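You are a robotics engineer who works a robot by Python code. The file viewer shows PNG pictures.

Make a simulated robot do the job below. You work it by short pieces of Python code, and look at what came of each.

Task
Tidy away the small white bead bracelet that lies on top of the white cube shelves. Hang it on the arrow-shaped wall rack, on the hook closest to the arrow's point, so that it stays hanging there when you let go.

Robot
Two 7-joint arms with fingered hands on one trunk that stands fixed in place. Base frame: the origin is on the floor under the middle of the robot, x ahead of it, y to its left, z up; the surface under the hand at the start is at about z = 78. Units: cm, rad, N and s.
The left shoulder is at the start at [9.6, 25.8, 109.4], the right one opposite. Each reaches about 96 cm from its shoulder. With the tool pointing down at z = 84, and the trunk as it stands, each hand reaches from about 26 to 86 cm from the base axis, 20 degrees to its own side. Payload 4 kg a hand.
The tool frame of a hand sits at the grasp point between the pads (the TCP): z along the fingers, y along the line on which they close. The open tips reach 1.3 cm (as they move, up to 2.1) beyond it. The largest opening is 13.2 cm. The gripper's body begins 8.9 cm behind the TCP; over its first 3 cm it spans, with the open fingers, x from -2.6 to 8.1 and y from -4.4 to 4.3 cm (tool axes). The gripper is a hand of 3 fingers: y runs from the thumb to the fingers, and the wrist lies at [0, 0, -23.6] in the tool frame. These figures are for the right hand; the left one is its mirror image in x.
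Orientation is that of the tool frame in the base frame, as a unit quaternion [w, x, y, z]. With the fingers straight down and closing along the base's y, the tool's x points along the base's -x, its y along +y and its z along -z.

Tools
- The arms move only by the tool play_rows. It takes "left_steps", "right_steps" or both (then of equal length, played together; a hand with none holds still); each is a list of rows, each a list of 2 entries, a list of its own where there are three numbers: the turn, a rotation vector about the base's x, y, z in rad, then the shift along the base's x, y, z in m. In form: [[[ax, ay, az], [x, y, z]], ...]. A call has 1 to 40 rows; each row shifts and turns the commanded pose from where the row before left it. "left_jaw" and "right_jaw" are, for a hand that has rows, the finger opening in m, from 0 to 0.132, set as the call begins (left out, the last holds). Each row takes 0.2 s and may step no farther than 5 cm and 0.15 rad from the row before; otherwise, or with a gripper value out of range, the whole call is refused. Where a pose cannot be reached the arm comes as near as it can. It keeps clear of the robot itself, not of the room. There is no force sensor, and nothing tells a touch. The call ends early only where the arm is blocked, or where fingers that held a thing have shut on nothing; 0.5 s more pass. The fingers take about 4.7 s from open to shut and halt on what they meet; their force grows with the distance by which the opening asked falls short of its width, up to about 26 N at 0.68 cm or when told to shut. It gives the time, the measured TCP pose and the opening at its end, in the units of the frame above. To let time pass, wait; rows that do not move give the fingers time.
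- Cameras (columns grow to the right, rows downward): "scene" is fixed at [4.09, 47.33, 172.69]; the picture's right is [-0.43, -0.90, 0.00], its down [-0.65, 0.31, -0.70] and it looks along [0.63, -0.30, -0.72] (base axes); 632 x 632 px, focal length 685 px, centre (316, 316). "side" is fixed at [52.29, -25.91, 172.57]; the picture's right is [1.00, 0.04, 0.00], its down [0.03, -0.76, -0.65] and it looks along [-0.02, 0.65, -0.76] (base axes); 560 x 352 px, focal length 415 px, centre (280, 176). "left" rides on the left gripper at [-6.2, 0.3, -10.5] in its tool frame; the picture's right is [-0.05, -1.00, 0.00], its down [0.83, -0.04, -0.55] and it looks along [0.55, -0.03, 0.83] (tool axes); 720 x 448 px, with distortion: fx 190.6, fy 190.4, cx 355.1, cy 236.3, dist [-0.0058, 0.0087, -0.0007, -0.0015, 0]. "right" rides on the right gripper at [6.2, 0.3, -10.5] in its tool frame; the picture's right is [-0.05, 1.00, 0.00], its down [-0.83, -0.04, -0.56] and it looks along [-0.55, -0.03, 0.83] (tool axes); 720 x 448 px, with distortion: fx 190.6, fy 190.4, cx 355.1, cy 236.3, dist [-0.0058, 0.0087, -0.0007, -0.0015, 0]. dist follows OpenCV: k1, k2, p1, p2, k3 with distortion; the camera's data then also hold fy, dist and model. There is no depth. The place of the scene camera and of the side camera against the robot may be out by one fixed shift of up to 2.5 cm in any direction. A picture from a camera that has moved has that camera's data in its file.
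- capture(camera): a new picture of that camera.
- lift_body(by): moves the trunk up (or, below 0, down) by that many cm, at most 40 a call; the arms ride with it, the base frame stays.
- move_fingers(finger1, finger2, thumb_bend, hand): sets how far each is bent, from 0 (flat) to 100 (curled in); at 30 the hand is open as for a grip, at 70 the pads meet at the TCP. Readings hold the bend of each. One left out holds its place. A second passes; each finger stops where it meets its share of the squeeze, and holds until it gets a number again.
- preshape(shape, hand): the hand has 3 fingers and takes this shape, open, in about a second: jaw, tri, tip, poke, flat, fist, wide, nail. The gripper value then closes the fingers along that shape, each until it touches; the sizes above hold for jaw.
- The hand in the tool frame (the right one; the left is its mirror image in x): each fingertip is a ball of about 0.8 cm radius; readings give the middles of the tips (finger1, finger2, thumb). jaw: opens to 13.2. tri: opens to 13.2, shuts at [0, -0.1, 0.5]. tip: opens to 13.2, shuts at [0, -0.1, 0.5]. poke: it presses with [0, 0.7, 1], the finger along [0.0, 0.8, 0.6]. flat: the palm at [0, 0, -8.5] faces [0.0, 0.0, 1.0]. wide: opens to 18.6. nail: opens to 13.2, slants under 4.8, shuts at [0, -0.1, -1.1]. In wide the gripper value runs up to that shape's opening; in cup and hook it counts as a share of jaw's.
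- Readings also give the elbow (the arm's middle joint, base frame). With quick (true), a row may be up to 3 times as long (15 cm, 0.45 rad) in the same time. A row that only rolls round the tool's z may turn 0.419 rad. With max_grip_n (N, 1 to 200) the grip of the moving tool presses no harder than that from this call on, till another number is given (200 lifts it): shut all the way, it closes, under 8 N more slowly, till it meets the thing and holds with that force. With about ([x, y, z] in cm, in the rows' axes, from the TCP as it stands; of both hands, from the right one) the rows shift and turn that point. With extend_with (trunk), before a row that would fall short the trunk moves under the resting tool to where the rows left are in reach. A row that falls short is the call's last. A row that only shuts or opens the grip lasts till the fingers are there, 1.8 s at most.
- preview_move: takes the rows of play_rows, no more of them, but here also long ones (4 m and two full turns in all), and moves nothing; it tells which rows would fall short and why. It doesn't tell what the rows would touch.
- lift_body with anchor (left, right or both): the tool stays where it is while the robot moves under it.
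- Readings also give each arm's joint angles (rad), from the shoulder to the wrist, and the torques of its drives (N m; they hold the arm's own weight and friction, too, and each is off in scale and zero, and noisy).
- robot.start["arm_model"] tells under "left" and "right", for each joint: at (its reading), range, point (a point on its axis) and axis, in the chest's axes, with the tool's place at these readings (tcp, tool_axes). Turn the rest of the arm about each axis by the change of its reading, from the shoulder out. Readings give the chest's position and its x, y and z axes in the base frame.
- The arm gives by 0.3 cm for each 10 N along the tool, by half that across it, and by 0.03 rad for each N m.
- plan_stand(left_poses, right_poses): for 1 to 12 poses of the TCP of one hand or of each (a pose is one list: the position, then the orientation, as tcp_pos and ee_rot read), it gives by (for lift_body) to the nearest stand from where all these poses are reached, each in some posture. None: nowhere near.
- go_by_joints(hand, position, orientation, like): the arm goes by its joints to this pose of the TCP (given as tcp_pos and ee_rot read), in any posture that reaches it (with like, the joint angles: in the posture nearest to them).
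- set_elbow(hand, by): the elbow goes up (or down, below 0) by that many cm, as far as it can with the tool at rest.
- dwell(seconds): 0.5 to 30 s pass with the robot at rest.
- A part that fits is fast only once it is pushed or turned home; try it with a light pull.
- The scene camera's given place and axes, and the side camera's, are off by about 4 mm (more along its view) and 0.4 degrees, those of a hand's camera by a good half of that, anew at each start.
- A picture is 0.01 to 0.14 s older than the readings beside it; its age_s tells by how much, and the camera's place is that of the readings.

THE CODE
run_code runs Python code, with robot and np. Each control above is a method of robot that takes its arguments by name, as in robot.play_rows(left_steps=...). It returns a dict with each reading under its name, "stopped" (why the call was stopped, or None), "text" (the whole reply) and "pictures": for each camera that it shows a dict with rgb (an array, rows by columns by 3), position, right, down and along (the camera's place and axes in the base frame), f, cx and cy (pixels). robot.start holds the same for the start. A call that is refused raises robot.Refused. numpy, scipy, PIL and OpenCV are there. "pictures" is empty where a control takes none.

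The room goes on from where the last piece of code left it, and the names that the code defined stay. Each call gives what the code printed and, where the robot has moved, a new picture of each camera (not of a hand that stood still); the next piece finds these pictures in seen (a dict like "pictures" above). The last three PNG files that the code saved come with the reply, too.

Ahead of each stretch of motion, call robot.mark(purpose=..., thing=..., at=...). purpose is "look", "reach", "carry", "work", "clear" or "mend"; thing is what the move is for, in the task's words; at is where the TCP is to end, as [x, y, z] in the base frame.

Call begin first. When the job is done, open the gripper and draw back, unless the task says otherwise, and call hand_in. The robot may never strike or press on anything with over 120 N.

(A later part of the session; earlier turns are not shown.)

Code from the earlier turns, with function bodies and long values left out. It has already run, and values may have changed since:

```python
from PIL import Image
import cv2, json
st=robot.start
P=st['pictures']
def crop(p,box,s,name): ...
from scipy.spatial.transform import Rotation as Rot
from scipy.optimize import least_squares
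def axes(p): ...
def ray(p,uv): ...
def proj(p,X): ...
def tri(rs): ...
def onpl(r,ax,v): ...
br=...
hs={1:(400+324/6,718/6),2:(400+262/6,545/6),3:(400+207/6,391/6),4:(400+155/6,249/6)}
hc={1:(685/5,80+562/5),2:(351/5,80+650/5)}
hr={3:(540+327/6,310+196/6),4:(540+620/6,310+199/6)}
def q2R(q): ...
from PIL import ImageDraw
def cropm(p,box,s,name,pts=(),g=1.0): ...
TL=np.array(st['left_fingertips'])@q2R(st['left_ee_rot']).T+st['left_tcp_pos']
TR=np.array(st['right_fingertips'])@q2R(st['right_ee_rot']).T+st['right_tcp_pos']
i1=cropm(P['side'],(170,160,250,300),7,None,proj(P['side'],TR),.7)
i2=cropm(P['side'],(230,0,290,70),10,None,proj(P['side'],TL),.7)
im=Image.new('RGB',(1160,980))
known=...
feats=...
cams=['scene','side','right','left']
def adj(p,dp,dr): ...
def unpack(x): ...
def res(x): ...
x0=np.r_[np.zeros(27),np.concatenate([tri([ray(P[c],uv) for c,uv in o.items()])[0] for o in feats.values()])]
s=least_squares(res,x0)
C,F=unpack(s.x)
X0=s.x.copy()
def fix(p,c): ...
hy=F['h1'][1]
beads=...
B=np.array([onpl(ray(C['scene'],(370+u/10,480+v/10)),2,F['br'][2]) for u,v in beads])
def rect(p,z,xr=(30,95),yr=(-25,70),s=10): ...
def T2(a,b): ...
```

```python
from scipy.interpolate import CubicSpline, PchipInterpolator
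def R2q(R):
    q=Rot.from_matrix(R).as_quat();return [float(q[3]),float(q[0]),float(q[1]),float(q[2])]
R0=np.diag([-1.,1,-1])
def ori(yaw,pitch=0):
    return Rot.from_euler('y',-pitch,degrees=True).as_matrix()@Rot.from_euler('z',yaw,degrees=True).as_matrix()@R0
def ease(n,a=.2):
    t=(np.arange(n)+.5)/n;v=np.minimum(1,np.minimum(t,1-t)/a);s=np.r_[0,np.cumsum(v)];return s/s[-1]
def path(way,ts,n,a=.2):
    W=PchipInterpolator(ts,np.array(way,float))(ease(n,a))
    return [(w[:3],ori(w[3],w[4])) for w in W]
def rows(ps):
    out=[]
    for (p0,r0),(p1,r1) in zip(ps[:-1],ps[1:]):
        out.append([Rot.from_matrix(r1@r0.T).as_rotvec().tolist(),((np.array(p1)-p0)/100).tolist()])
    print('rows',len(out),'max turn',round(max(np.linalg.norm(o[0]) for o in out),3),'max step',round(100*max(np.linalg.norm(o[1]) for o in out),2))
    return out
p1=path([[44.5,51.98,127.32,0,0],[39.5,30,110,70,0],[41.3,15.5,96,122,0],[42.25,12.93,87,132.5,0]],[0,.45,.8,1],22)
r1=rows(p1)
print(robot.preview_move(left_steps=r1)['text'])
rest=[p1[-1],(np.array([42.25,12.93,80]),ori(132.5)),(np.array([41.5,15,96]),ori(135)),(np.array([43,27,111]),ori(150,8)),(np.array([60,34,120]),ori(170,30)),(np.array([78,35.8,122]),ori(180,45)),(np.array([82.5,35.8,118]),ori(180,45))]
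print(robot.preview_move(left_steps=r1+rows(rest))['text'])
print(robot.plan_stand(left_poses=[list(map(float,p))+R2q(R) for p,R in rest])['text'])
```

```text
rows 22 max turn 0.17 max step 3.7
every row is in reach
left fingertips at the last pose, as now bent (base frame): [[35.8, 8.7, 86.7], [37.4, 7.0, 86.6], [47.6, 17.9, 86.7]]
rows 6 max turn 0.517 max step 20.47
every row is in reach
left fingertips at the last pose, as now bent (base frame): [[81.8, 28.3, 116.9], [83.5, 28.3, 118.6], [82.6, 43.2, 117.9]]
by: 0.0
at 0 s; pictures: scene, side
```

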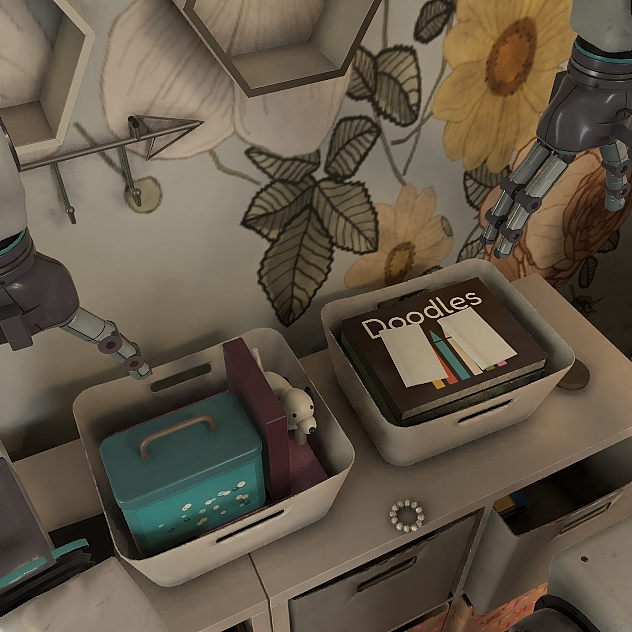

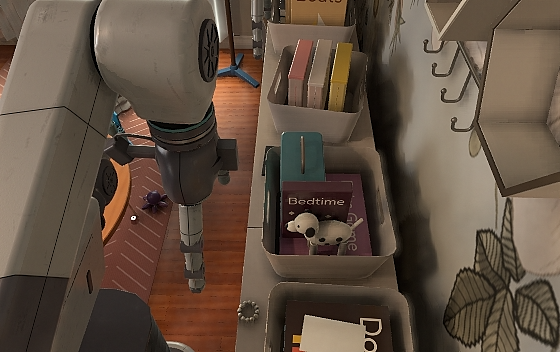

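```python
RR=q2R(st['right_ee_rot']);pR=np.array(st['right_tcp_pos'])
RL=q2R(st['left_ee_rot']);pL=np.array(st['left_tcp_pos'])
g=np.array([[x,0,z] for x in range(-6,11,2) for z in range(-18,-6,2)],float)
cropm(C['side'],(90,90,260,220),6,'a.png',proj(C['side'],g@RR.T+pR),.7)
g=np.array([[x,0,z] for x in (0,2,4,6) for z in (-10,-12,-14)],float)
cropm(C['scene'],(0,240,120,380),7,'b.png',proj(C['scene'],g@RL.T+pL),.6)
ims=[rect(C[c],92.5,(35,60),(0,30),14) for c in ('scene','side','right','left')]
im=Image.new('RGB',(840,700))
for i,m in enumerate(ims): im.paste(m,(420*(i%2),350*(i//2)))
im.save('c.png')
```

```text
at 0 s; pictures: a.png, b.png, c.png
```

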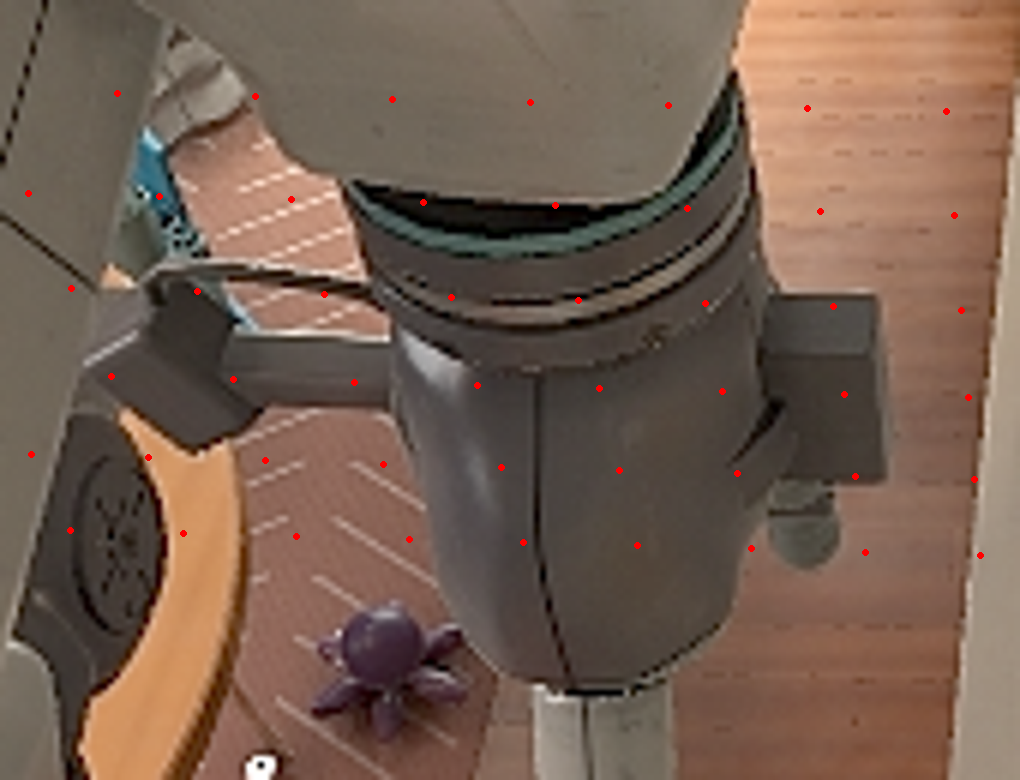

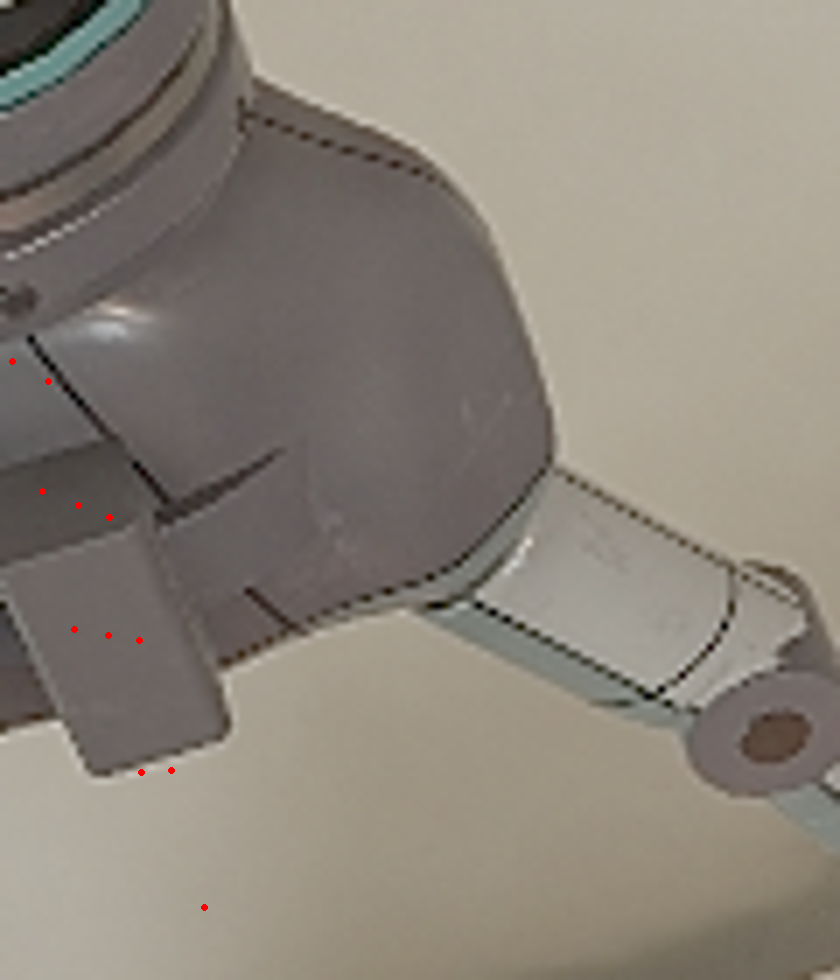

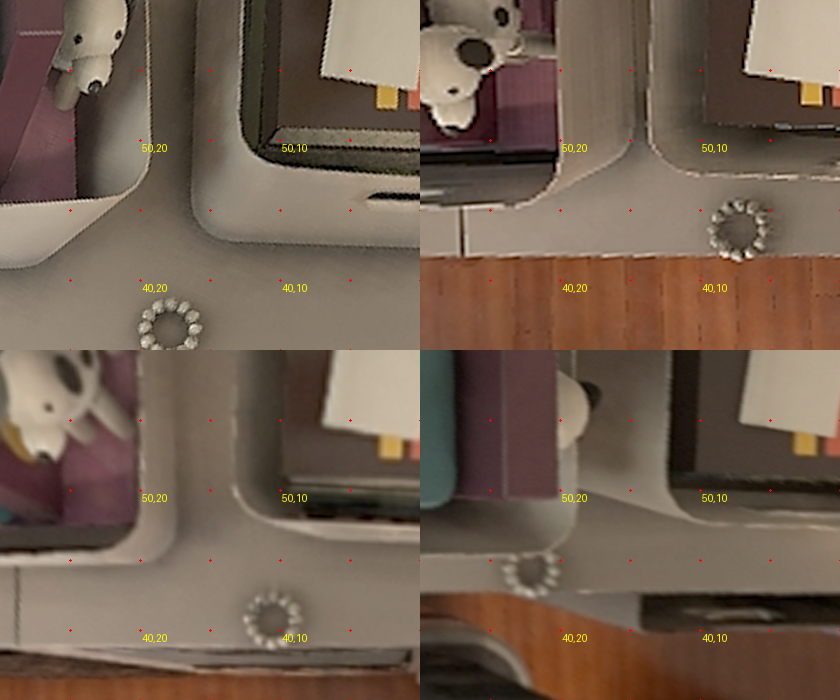

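```python
p1=path([[44.5,51.98,127.32,0,0],[39.5,30,110,66,0],[41.3,15.5,96,117,0],[42.25,12.93,86,132.5,0]],[0,.45,.8,1],25)
r1=rows(p1)
robot.mark(purpose='reach',thing='small white bead bracelet',at=[42.25,12.93,86])
o=robot.play_rows(left_steps=r1,left_jaw=0.07)
print(o['text'])
cmd=p1[-1]
```

```text
rows 25 max turn 0.14 max step 3.24
t: 6.0
left_tcp_pos: [41.96, 12.75, 86.23]
left_ee_rot: [0.001, 0.916, -0.402, -0.001]
left_width: 7.01
left_shape: jaw
left_bend: [49.0, 49.0, 49.0]
left_fingertips: [[-1.25, 4.35, 0.45], [1.22, 4.34, 0.59], [-0.09, -4.39, 0.4]]
left_joint angles: [-0.675, 2.419, 0.92, 2.15, -1.271, 1.169, 1.957]
left_joint torques: [15.86, 2.73, 8.53, -2.3, 0.7, 0.07, -0.05]
left_elbow: [32.69, 46.31, 124.08]
right_tcp_pos: [41.39, 1.77, 131.59]
right_ee_rot: [-0.001, 0.0, 1.0, -0.001]
right_width: 13.2
right_shape: jaw
right_bend: [30.0, 30.0, 30.0]
right_fingertips: [[1.14, 7.4, 0.52], [-1.25, 7.34, 0.55], [0.02, -7.46, 0.41]]
right_joint angles: [2.787, 0.208, -1.401, 1.361, 2.496, -2.011, -0.11]
right_joint torques: [15.57, 3.92, 4.06, -5.31, -0.57, 0.08, 0.05]
right_elbow: [28.8, -29.74, 137.6]
left joints allow a turn about the tool's z of: [4.887, -1.047]
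trunk travel left (down, up): [-14.0, 32.2]
chest position: [6.32, 0.16, 110.29]
chest axes: [[0.9642, -0.0002, -0.2653], [0.0, 1.0, -0.0009], [0.2653, 0.0008, 0.9642]]
at 6 s; pictures: scene, left, side
```

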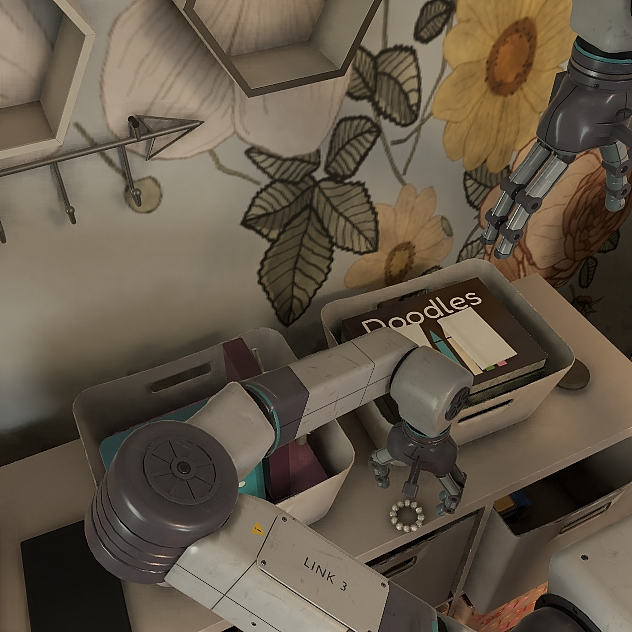

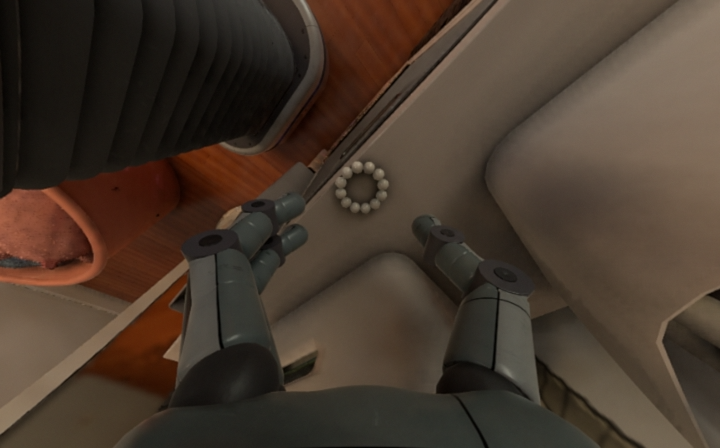

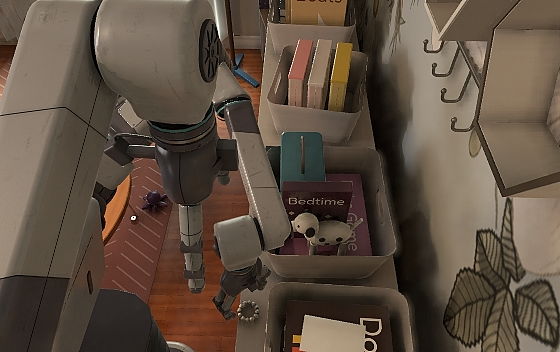

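```python
S1=dict(seen);o1=o
def tips(o): return np.array(o['left_fingertips'])@q2R(o['left_ee_rot']).T+o['left_tcp_pos']
print({k:v for k,v in S1['left'].items() if k!='rgb'})
cropm(S1['left'],(322,148,402,228),12,'a.png',proj(S1['left'],B),.7)
cropm(S1['left'],(240,140,480,300),5,'b.png',proj(S1['left'],tips(o)),.6)
cropm(S1['scene'],(350,420,480,550),8,'c.png',proj(C['scene'],tips(o)),.6)
def fk(o,h='left'):
    m=st['arm_model'][h];pts=np.array(m['point']+[m['tcp']],float);ax=np.array(m['axis'],float)
    for i in range(7):
        Rm=Rot.from_rotvec(ax[i]*(o[h+'_joint angles'][i]-m['at'][i])).as_matrix()
        pts[i+1:]=(pts[i+1:]-pts[i])@Rm.T+pts[i];ax[i+1:]=ax[i+1:]@Rm.T
    return pts@np.array(o['chest axes'])+o['chest position']
print(fk(o))
```

```text
{'position': array([37.52, 17.14, 96.65]), 'right': array([ 0.7 ,  0.71, -0.  ]), 'down': array([ 0.6 , -0.58,  0.55]), 'along': array([ 0.39, -0.39, -0.83]), 'f': 190.6, 'cx': 355.1, 'cy': 236.3, 'fy': 190.4, 'dist': array([-0.01,  0.01, -0.  , -0.  ,  0.  ]), 'model': 'radial', 'age_s': 0.03}
[[  9.75  18.42 109.37]
 [  9.76  25.77 109.38]
 [ 15.93  32.5  113.9 ]
 [ 32.8   46.34 123.87]
 [ 39.59  36.78 120.04]
 [ 41.68  12.7  110.1 ]
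 [ 41.68  12.71 104.6 ]
 [ 41.69  12.75  86.46]]
at 6 s; pictures: a.png, b.png, c.png
```

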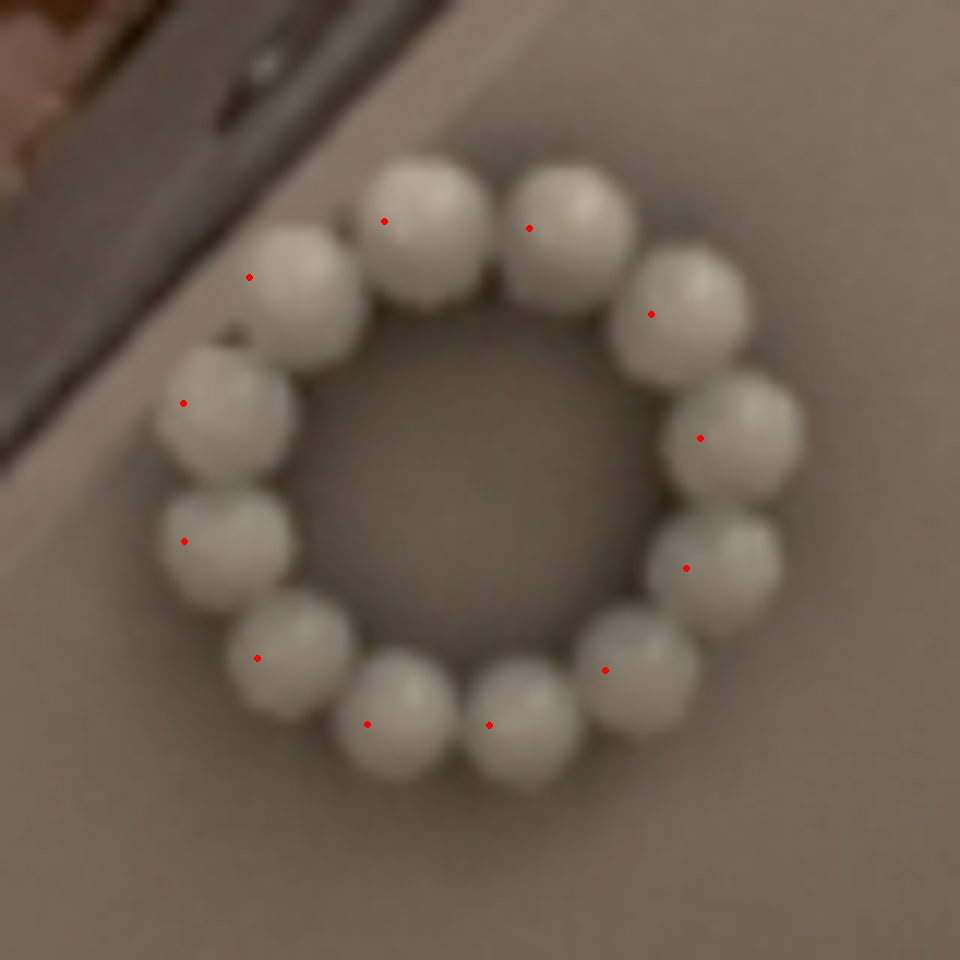

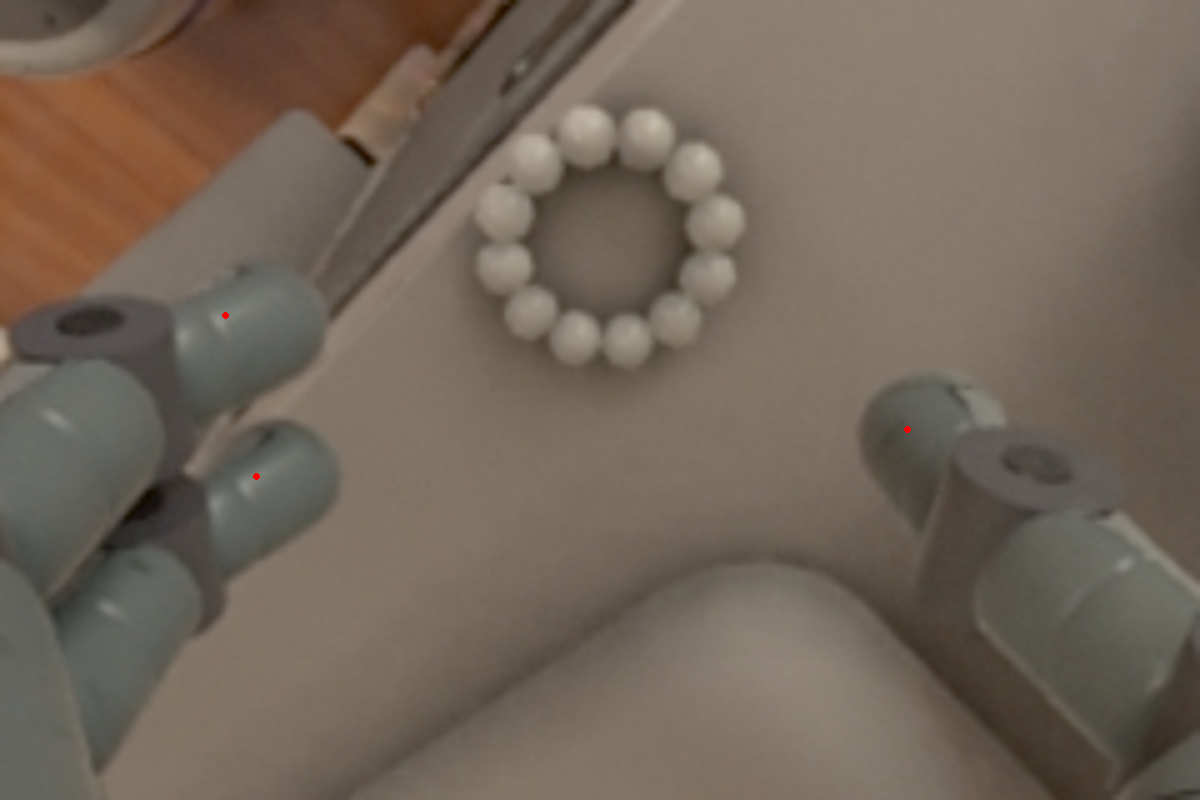

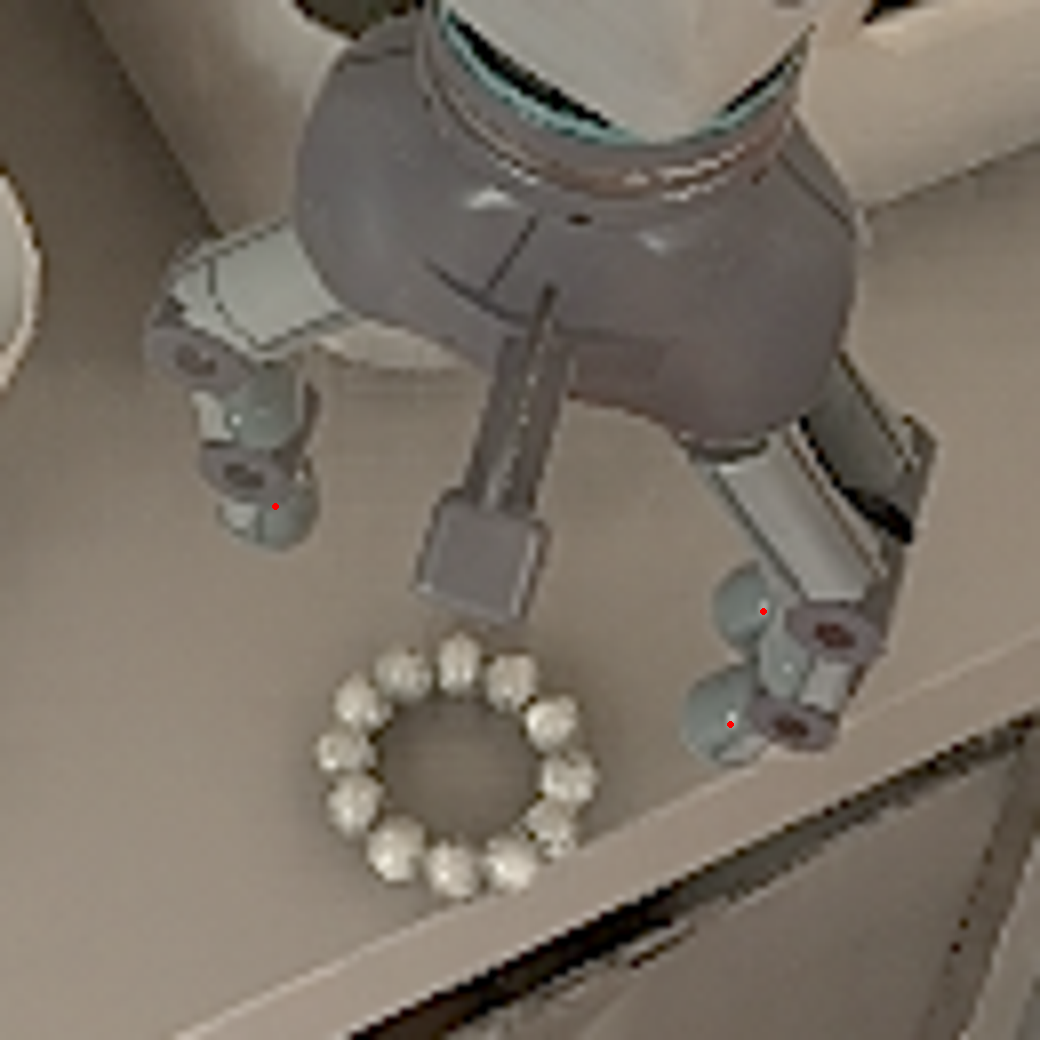

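```python
i1=cropm(P['left'],(205,175,285,260),7,None,proj(P['left'],TL),.6)
i2=cropm(P['left'],(440,195,520,280),7,None,proj(P['left'],TL),.6)
i3=cropm(S1['left'],(250,175,330,260),7,None,proj(S1['left'],tips(o1)),.6)
i4=cropm(S1['left'],(390,185,470,270),7,None,proj(S1['left'],tips(o1)),.6)
im=Image.new('RGB',(1120,1190))
for i,m in enumerate((i1,i2,i3,i4)): im.paste(m,(560*(i%2),595*(i//2)))
im.save('a.png')
cropm(S1['side'],(200,250,290,335),11,'b.png',proj(C['side'],np.r_[tips(o1),B]),.6)
```

```text
at 6 s; pictures: a.png, b.png
```

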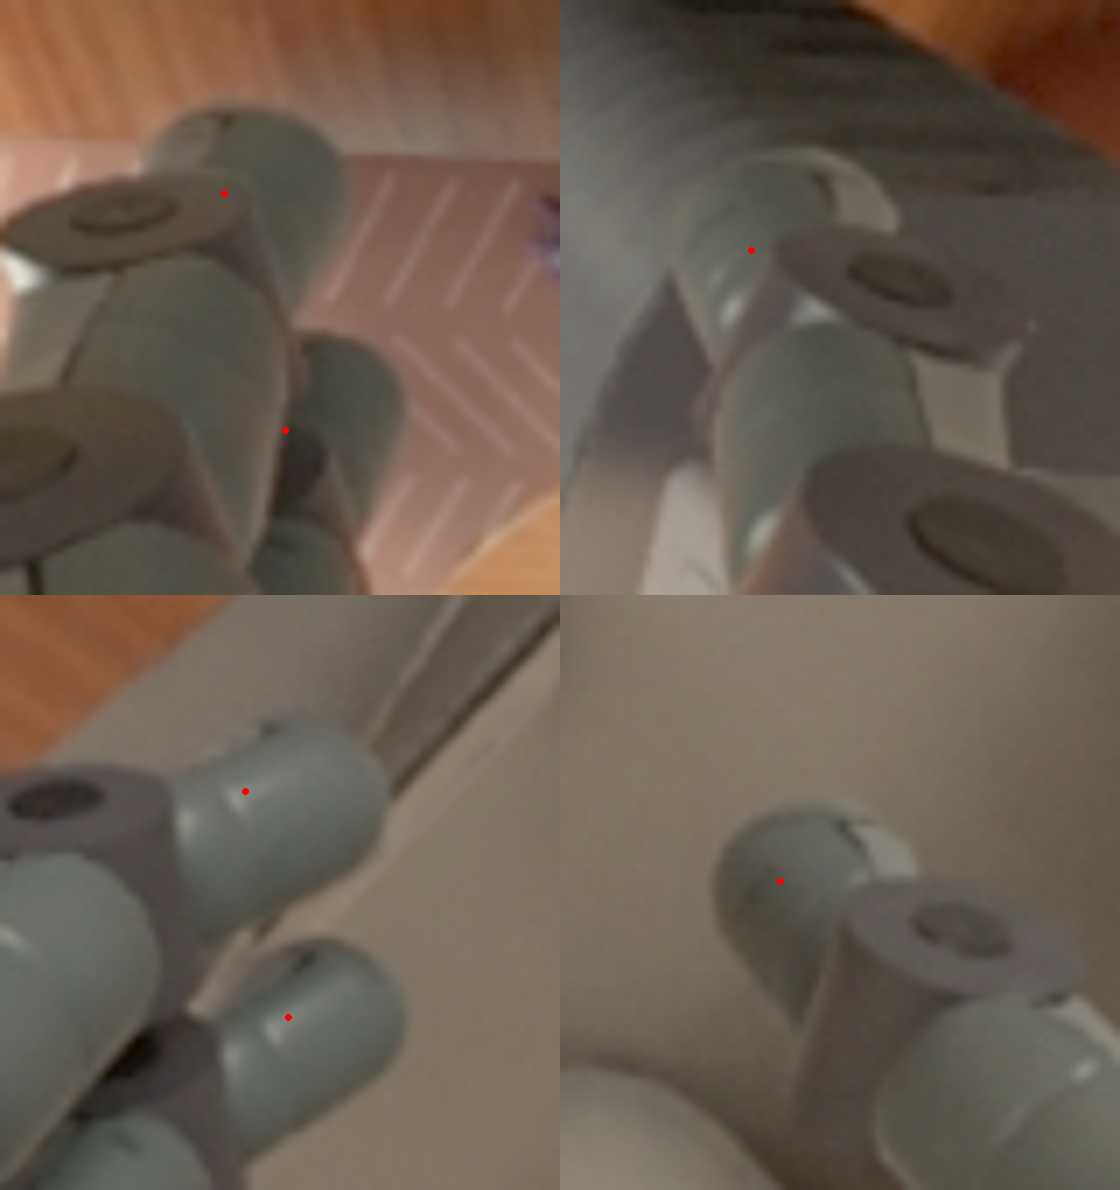

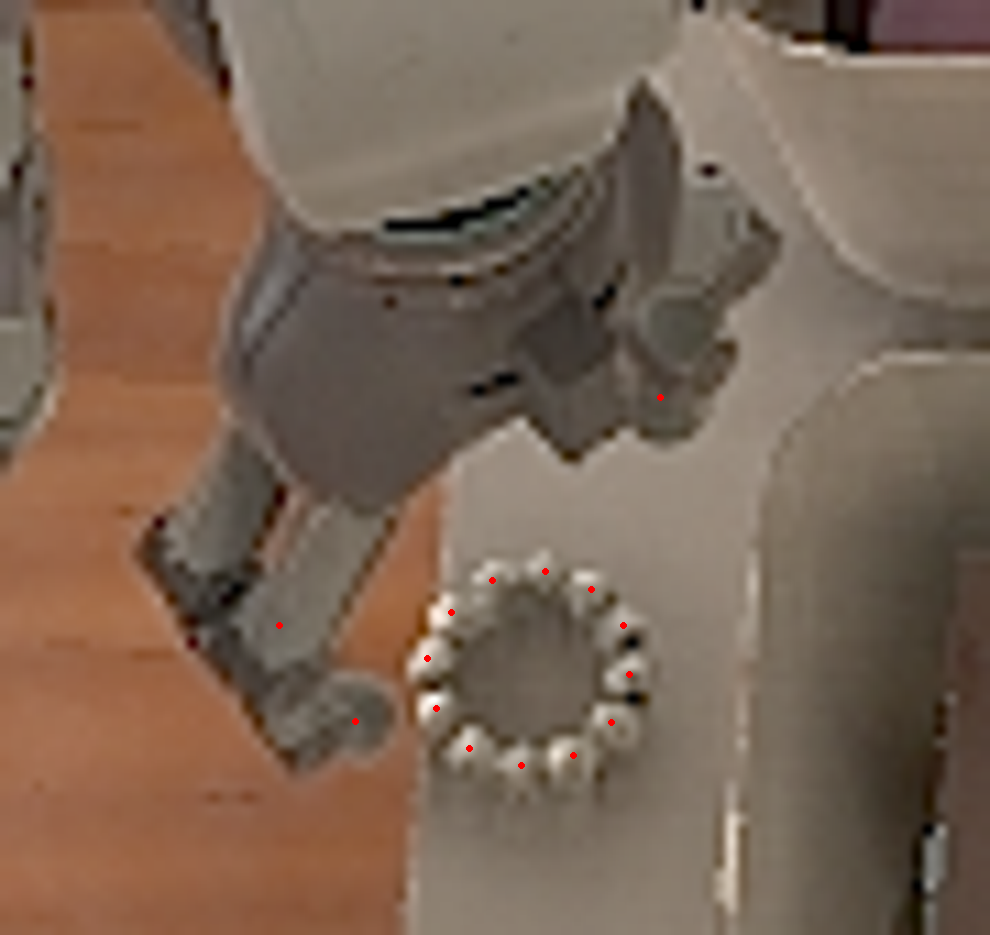

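```python
T1=tips(o1)
known2=known+[('scene',T1[2],(350+273/8,420+505/8)),('scene',T1[0],(350+727/8,420+718/8)),('scene',T1[1],(350+757/8,420+606/8)),
 ('side',T1[1],(200+355/11,250+716/11)),('side',T1[2],(200+665/11,250+400/11))]
hk=[(P['left'],TL[0],(205+252/7,175+193/7)),(P['left'],TL[1],(205+321/7,175+415/7)),(P['left'],TL[2],(440+212/7,195+240/7)),
(S1['left'],T1[0],(250+300/7,175+205/7)),(S1['left'],T1[1],(250+327/7,175+421/7)),(S1['left'],T1[2],(390+238/7,185+293/7))]
bl=[(637,670),(522,720),(397,715),(291,653),(227,546),(226,416),(297,298),(426,231),(567,238),(680,315),(734,439),(714,568)]
bl=np.array(bl)/12+[322,148]
bs=np.array(beads)/10+[370,480]
def adjh(p,dp,dr):
    A=axes(p);return adj(p,dp@A,dr@A)
def ring(c,r,a0):
    a=np.radians(a0-30*np.arange(12));return c+r*np.stack([np.cos(a),np.sin(a),0*a],1)
def res2(x):
    C,F=unpack(x[:-2]);hl=lambda p:adjh(p,x[21:24],x[24:27]);C['left']=hl(P['left'])
    r=list(x[:3]/1.5)
    for i in range(4):
        r+=list(x[3+6*i:6+6*i]/(0.35 if i<2 else .22));r+=list(x[6+6*i:9+6*i]/(0.005 if i<2 else .004))
    for c,X,uv in known2: r+=list((proj(C[c],X)-uv)/1.0)
    for p,X,uv in hk: r+=list((proj(hl(p),X)-uv)/1.5)
    for k,ob in feats.items():
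        for c,uv in ob.items(): r+=list((proj(C[c],F[k])-uv)/0.5)
    Bm=ring(F['br'],x[-2],x[-1])
    r+=list(((proj(hl(S1['left']),Bm)-bl)/.5).ravel())+list(((proj(C['scene'],Bm)-bs)/.5).ravel())
    r+=list((F['h1']-2*F['h2']+F['h3'])/.1)+list((F['h2']-2*F['h3']+F['h4'])/.1)+[(F['h1'][2]-F['h4'][2])/.1]
    return np.array(r)
s=least_squares(res2,np.r_[X0,2.14,-32]);X1=s.x
C,F=unpack(X1[:-2]);X0=X1[:-2]
print(s.cost,F,X1[-2:],X1[21:24],np.degrees(X1[24:27]))
print(np.sqrt(np.diag(np.linalg.inv(s.jac.T@s.jac)))[27:33])
hl=lambda p:adjh(p,X1[21:24],X1[24:27])
```

```text
790.0200723792586 {'br': array([42.17, 13.07, 79.01]), 'h1': array([ 83.17,  36.47, 118.25]), 'h2': array([ 83.15,  45.63, 118.2 ]), 'h3': array([ 83.11,  54.86, 118.21]), 'h4': array([ 83.02,  64.19, 118.29])} [  2.03 -11.52] [-0.16  0.19 -0.15] [ 0.85 -0.64  1.36]
[0.05 0.05 0.17 0.18 0.12 0.15]
at 6 s; pictures: none, as the robot has not moved
```

```python
bl=np.roll(bl,-1,0)
s=least_squares(res2,np.r_[x0,2.14,-32]);X1=s.x
C,F=unpack(X1[:-2]);X0=X1[:-2]
print(s.cost,F,X1[-2:],X1[21:24],np.degrees(X1[24:27]))
print(np.sqrt(np.diag(np.linalg.inv(s.jac.T@s.jac)))[27:33])
print(res2(X1)[27:89])
```

```text
18.30052440603833 {'br': array([42.33, 12.9 , 78.59]), 'h1': array([ 82.85,  35.8 , 118.73]), 'h2': array([ 82.83,  44.86, 118.7 ]), 'h3': array([ 82.78,  53.99, 118.7 ]), 'h4': array([ 82.66,  63.2 , 118.76])} [  2.12 -32.26] [-0.29  0.04 -0.17] [ 0.12  0.03 -0.07]
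[0.05 0.05 0.17 0.17 0.12 0.14]
[-0.04 -0.1  -0.01 -0.19  0.31  0.52 -0.25 -0.24  0.61  0.92 -0.19 -0.78  0.24  0.    0.54 -0.11  0.41 -0.14  0.45  0.47  0.83  0.3  -0.2   0.11
 -0.65 -0.54  1.59  0.1   0.28  1.25 -0.16  1.   -1.46 -0.73 -0.4  -0.02  0.51 -0.57 -0.17 -0.69  0.21  0.26 -0.02  0.34  0.19 -0.26  0.2   0.57
  0.1  -0.22 -0.1  -0.27 -0.19  0.07 -0.42 -0.63  0.61 -0.23 -0.01  0.4  -0.61  0.31]
at 6 s; pictures: none, as the robot has not moved
```

```python
def line(d,n,rv=(0,0,0),a=.3):
    s=np.diff(ease(n,a));return [[(np.array(rv)*k).tolist(),(np.array(d)*k/100).tolist()] for k in s]
def show(o):
    for k in ('stopped','t','left_tcp_pos','left_ee_rot','left_width','left_bend','left_fingertips','left_joint angles','left_joint torques','left_elbow'): print(k,o[k])
tg=np.array([42.33,12.9,79.5])
robot.mark(purpose='reach',thing='small white bead bracelet',at=tg.tolist())
o=robot.play_rows(left_steps=line(tg-o1['left_tcp_pos'],7),left_jaw=0.062)
show(o);o2=o
```

```text
stopped None
t 7.7
left_tcp_pos [42.42, 12.96, 79.42]
left_ee_rot [0.0, 0.916, -0.402, -0.002]
left_width 6.28
left_bend [51.0, 51.0, 51.0]
left_fingertips [[-1.19, 3.91, 0.54], [1.25, 3.95, 0.55], [-0.01, -4.05, 0.4]]
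left_joint angles [-0.787, 2.478, 0.848, 2.115, -1.395, 1.049, 2.0]
left_joint torques [16.61, 1.34, 7.76, -1.29, 0.64, 0.04, -0.15]
left_elbow [35.01, 45.08, 121.69]
at 8 s; pictures: scene, left, side
```

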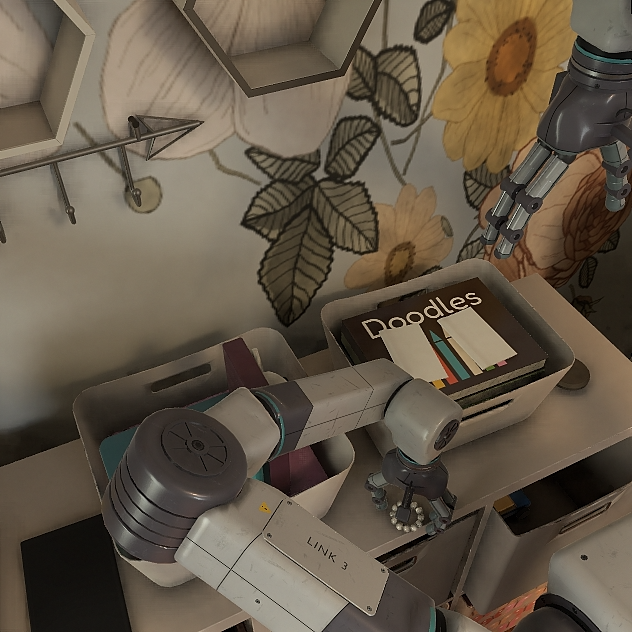

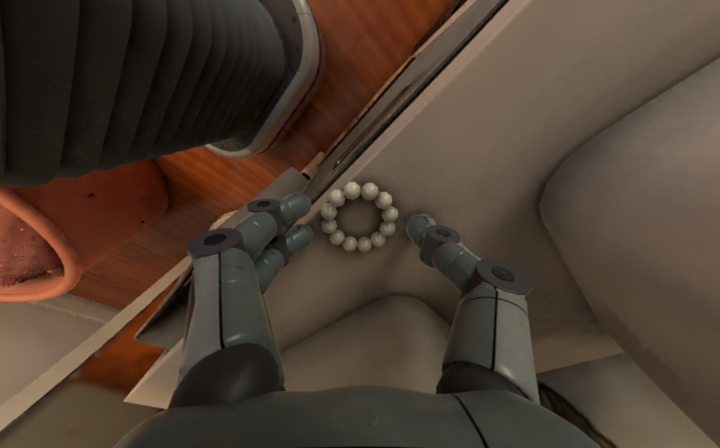

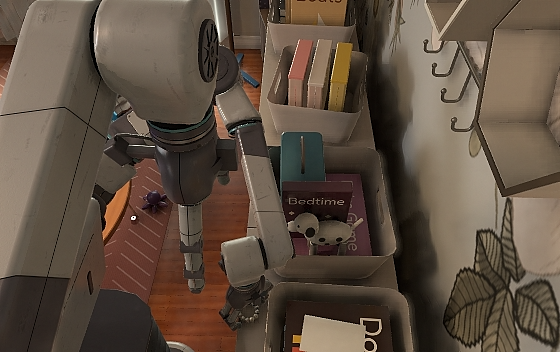

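```python
S2=dict(seen)
Bm=ring(F['br'],X1[-2],X1[-1])
cropm(S2['left'],(315,172,405,262),11,'a.png',proj(hl(S2['left']),Bm),.7)
cropm(S2['left'],(240,140,480,300),5,'b.png',proj(hl(S2['left']),tips(o)),.6)
cropm(S2['scene'],(350,420,480,550),8,'c.png',proj(C['scene'],tips(o)),.6)
print(fk(o))
```

```text
[[  9.71  18.41 109.37]
 [  9.72  25.76 109.37]
 [ 16.69  32.03 113.36]
 [ 35.26  44.81 121.55]
 [ 41.5   35.68 116.09]
 [ 42.12  12.81 103.45]
 [ 42.15  12.82  97.95]
 [ 42.2   12.85  79.81]]
at 8 s; pictures: a.png, b.png, c.png
```

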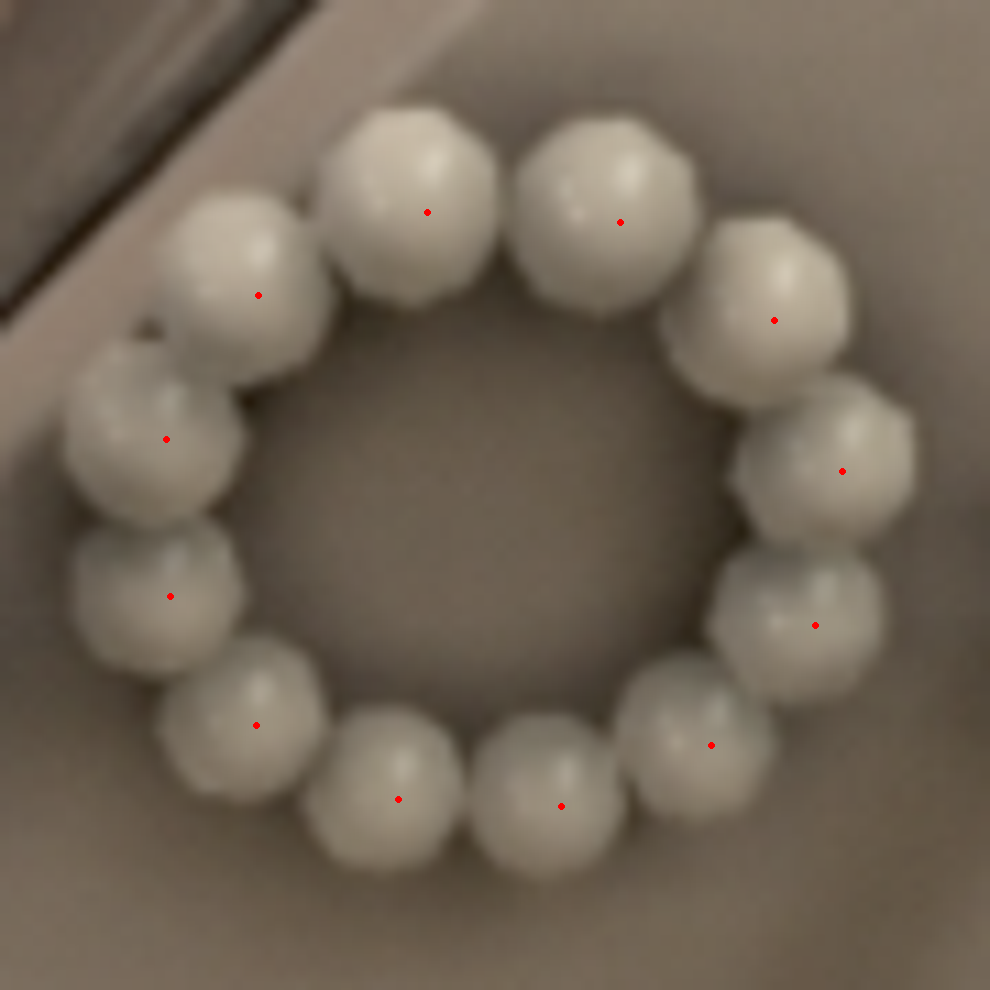

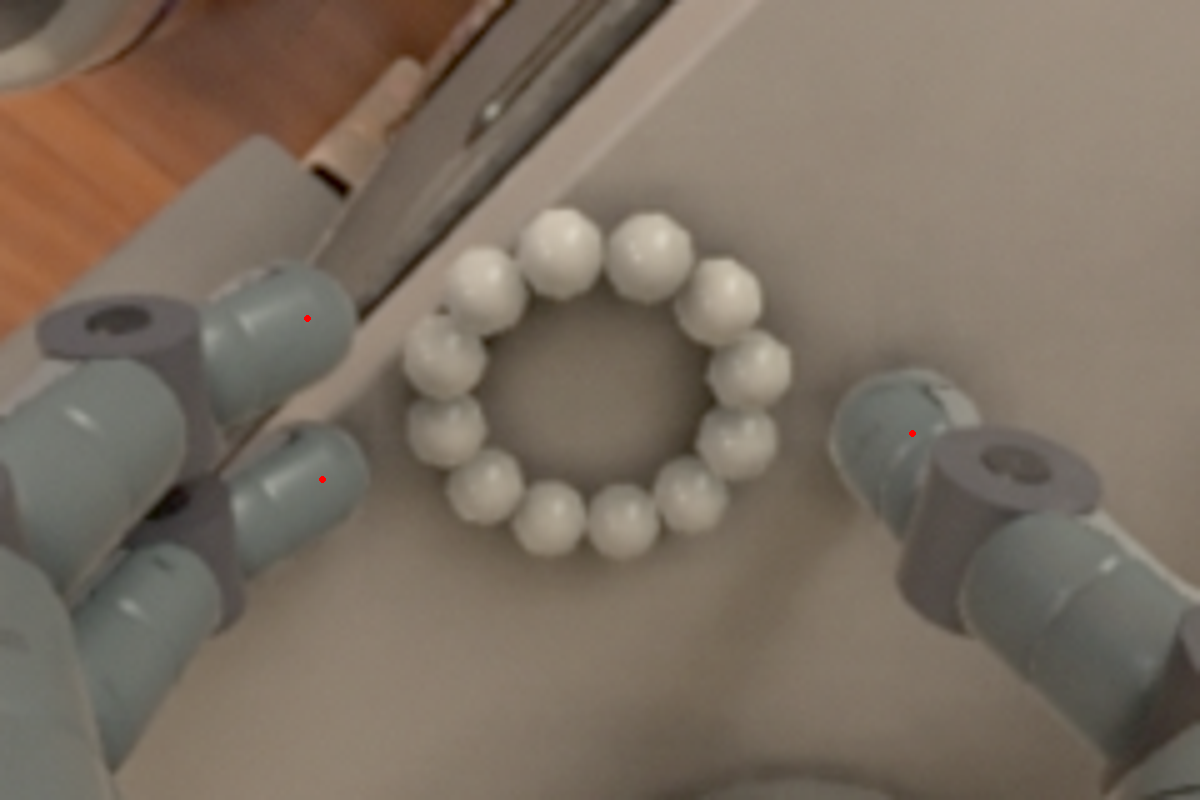

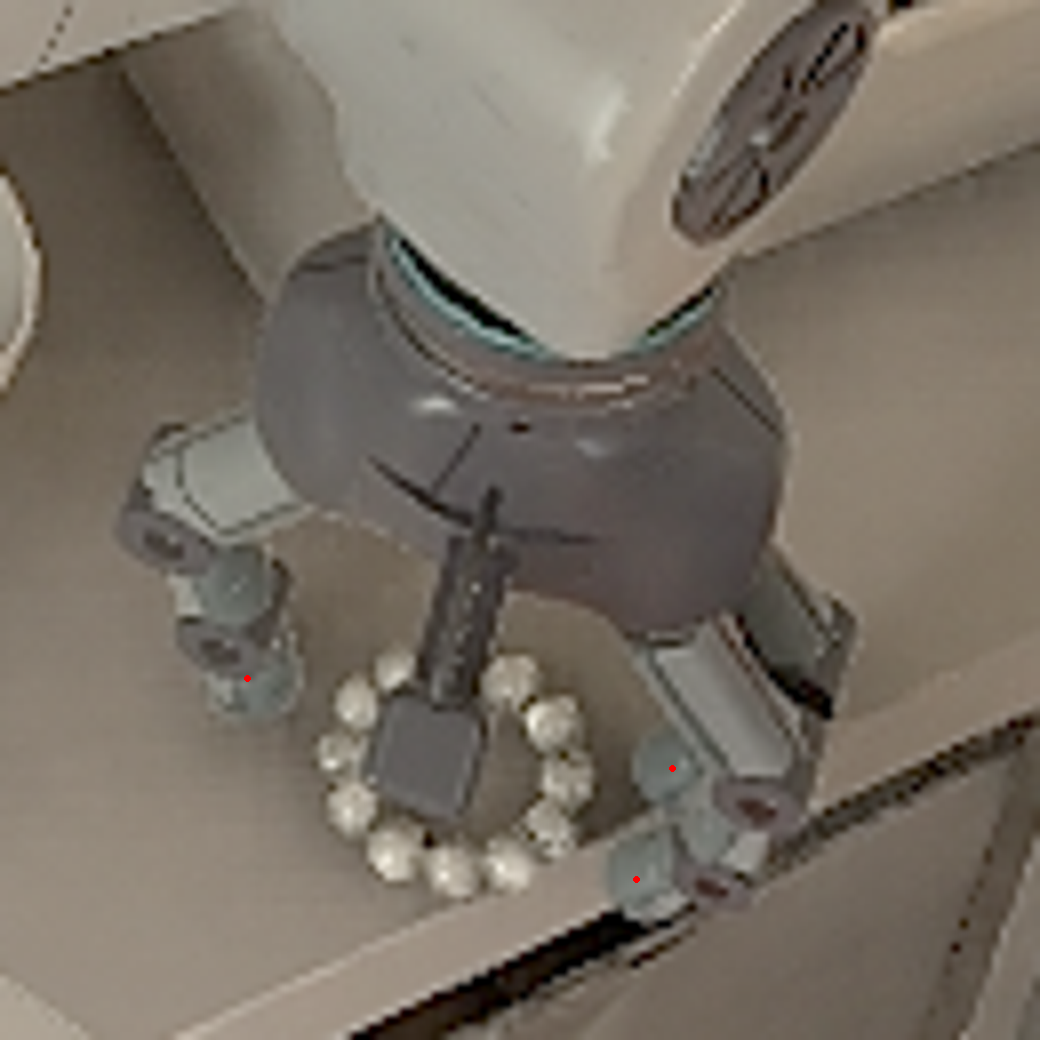

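```python
Z=[[0,0,0],[0,0,0]]
o=robot.play_rows(left_steps=[Z],left_jaw=0.039,max_grip_n=6)
show(o);o3=o
p=robot.capture(camera='left')['pictures']['left']
cropm(p,(240,140,480,300),5,'b.png',(),.6)
```

```text
stopped None
t 8.9
left_tcp_pos [42.43, 12.98, 79.44]
left_ee_rot [0.001, 0.916, -0.402, -0.001]
left_width 4.58
left_bend [56.0, 57.0, 56.0]
left_fingertips [[-1.21, 3.07, 0.44], [1.2, 2.91, 0.52], [-0.02, -3.05, 0.33]]
left_joint angles [-0.787, 2.478, 0.848, 2.117, -1.395, 1.049, 2.0]
left_joint torques [16.51, 2.42, 8.38, -1.71, 0.64, 0.04, -0.09]
left_elbow [35.01, 45.08, 121.69]
at 9 s; pictures: scene, left, side, b.png
```

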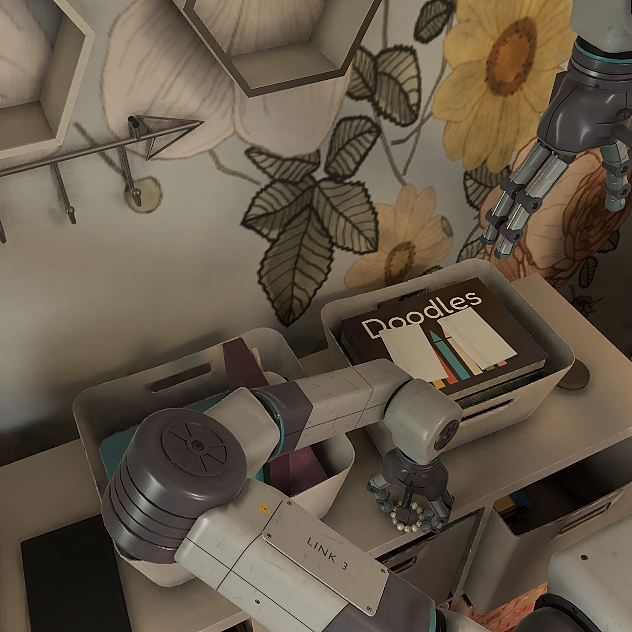

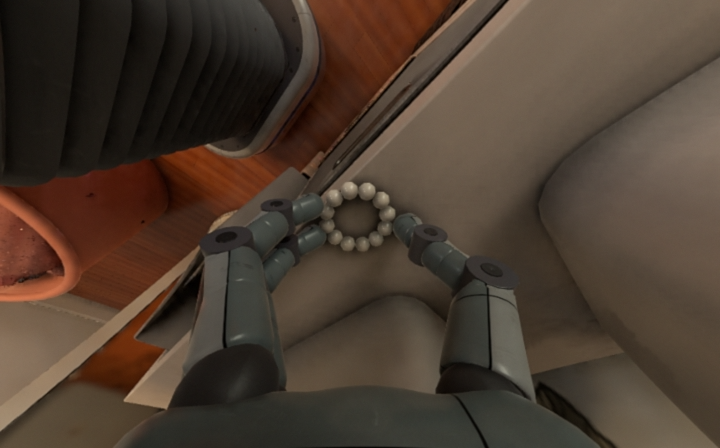

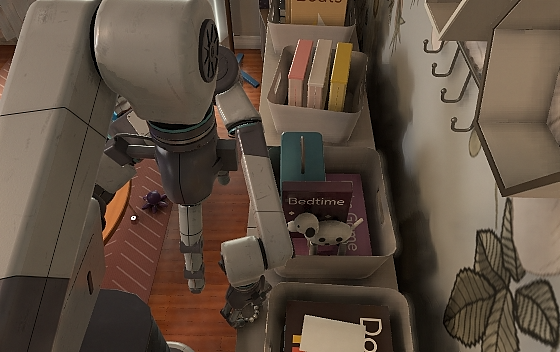

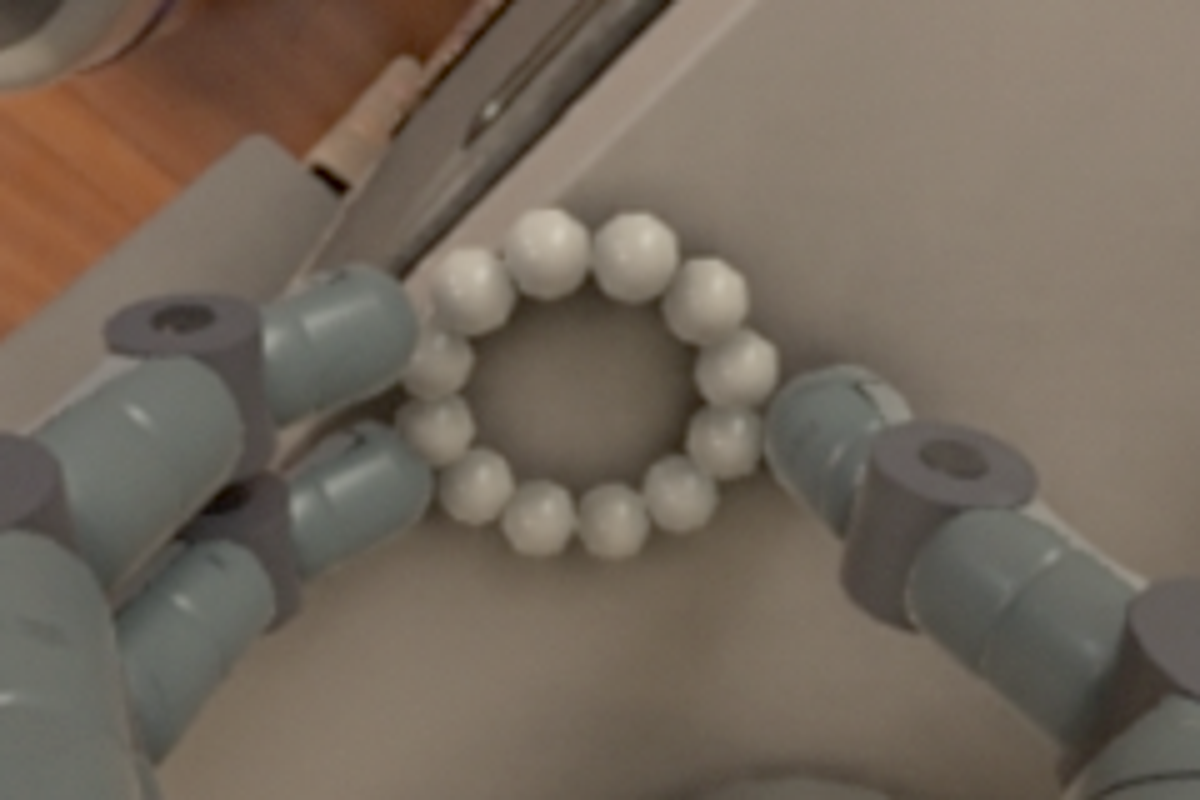

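```python
S3=dict(seen)
robot.mark(purpose='carry',thing='small white bead bracelet',at=[42.4,13.0,82.0])
o=robot.play_rows(left_steps=line([0,0,2.6],4))
show(o);o4=o
p=robot.capture(camera='left')['pictures']['left']
cropm(p,(240,140,480,300),5,'b.png',(),.6)
```

```text
stopped None
t 10.0
left_tcp_pos [42.41, 12.87, 81.9]
left_ee_rot [0.001, 0.916, -0.402, -0.001]
left_width 4.53
left_bend [56.0, 56.0, 57.0]
left_fingertips [[-1.21, 3.07, 0.44], [1.24, 3.12, 0.57], [-0.02, -3.05, 0.33]]
left_joint angles [-0.738, 2.459, 0.866, 2.129, -1.346, 1.087, 1.979]
left_joint torques [16.35, 1.56, 8.22, -1.68, 0.72, 0.11, -0.11]
left_elbow [34.41, 45.04, 122.21]
at 10 s; pictures: scene, left, side, b.png
```

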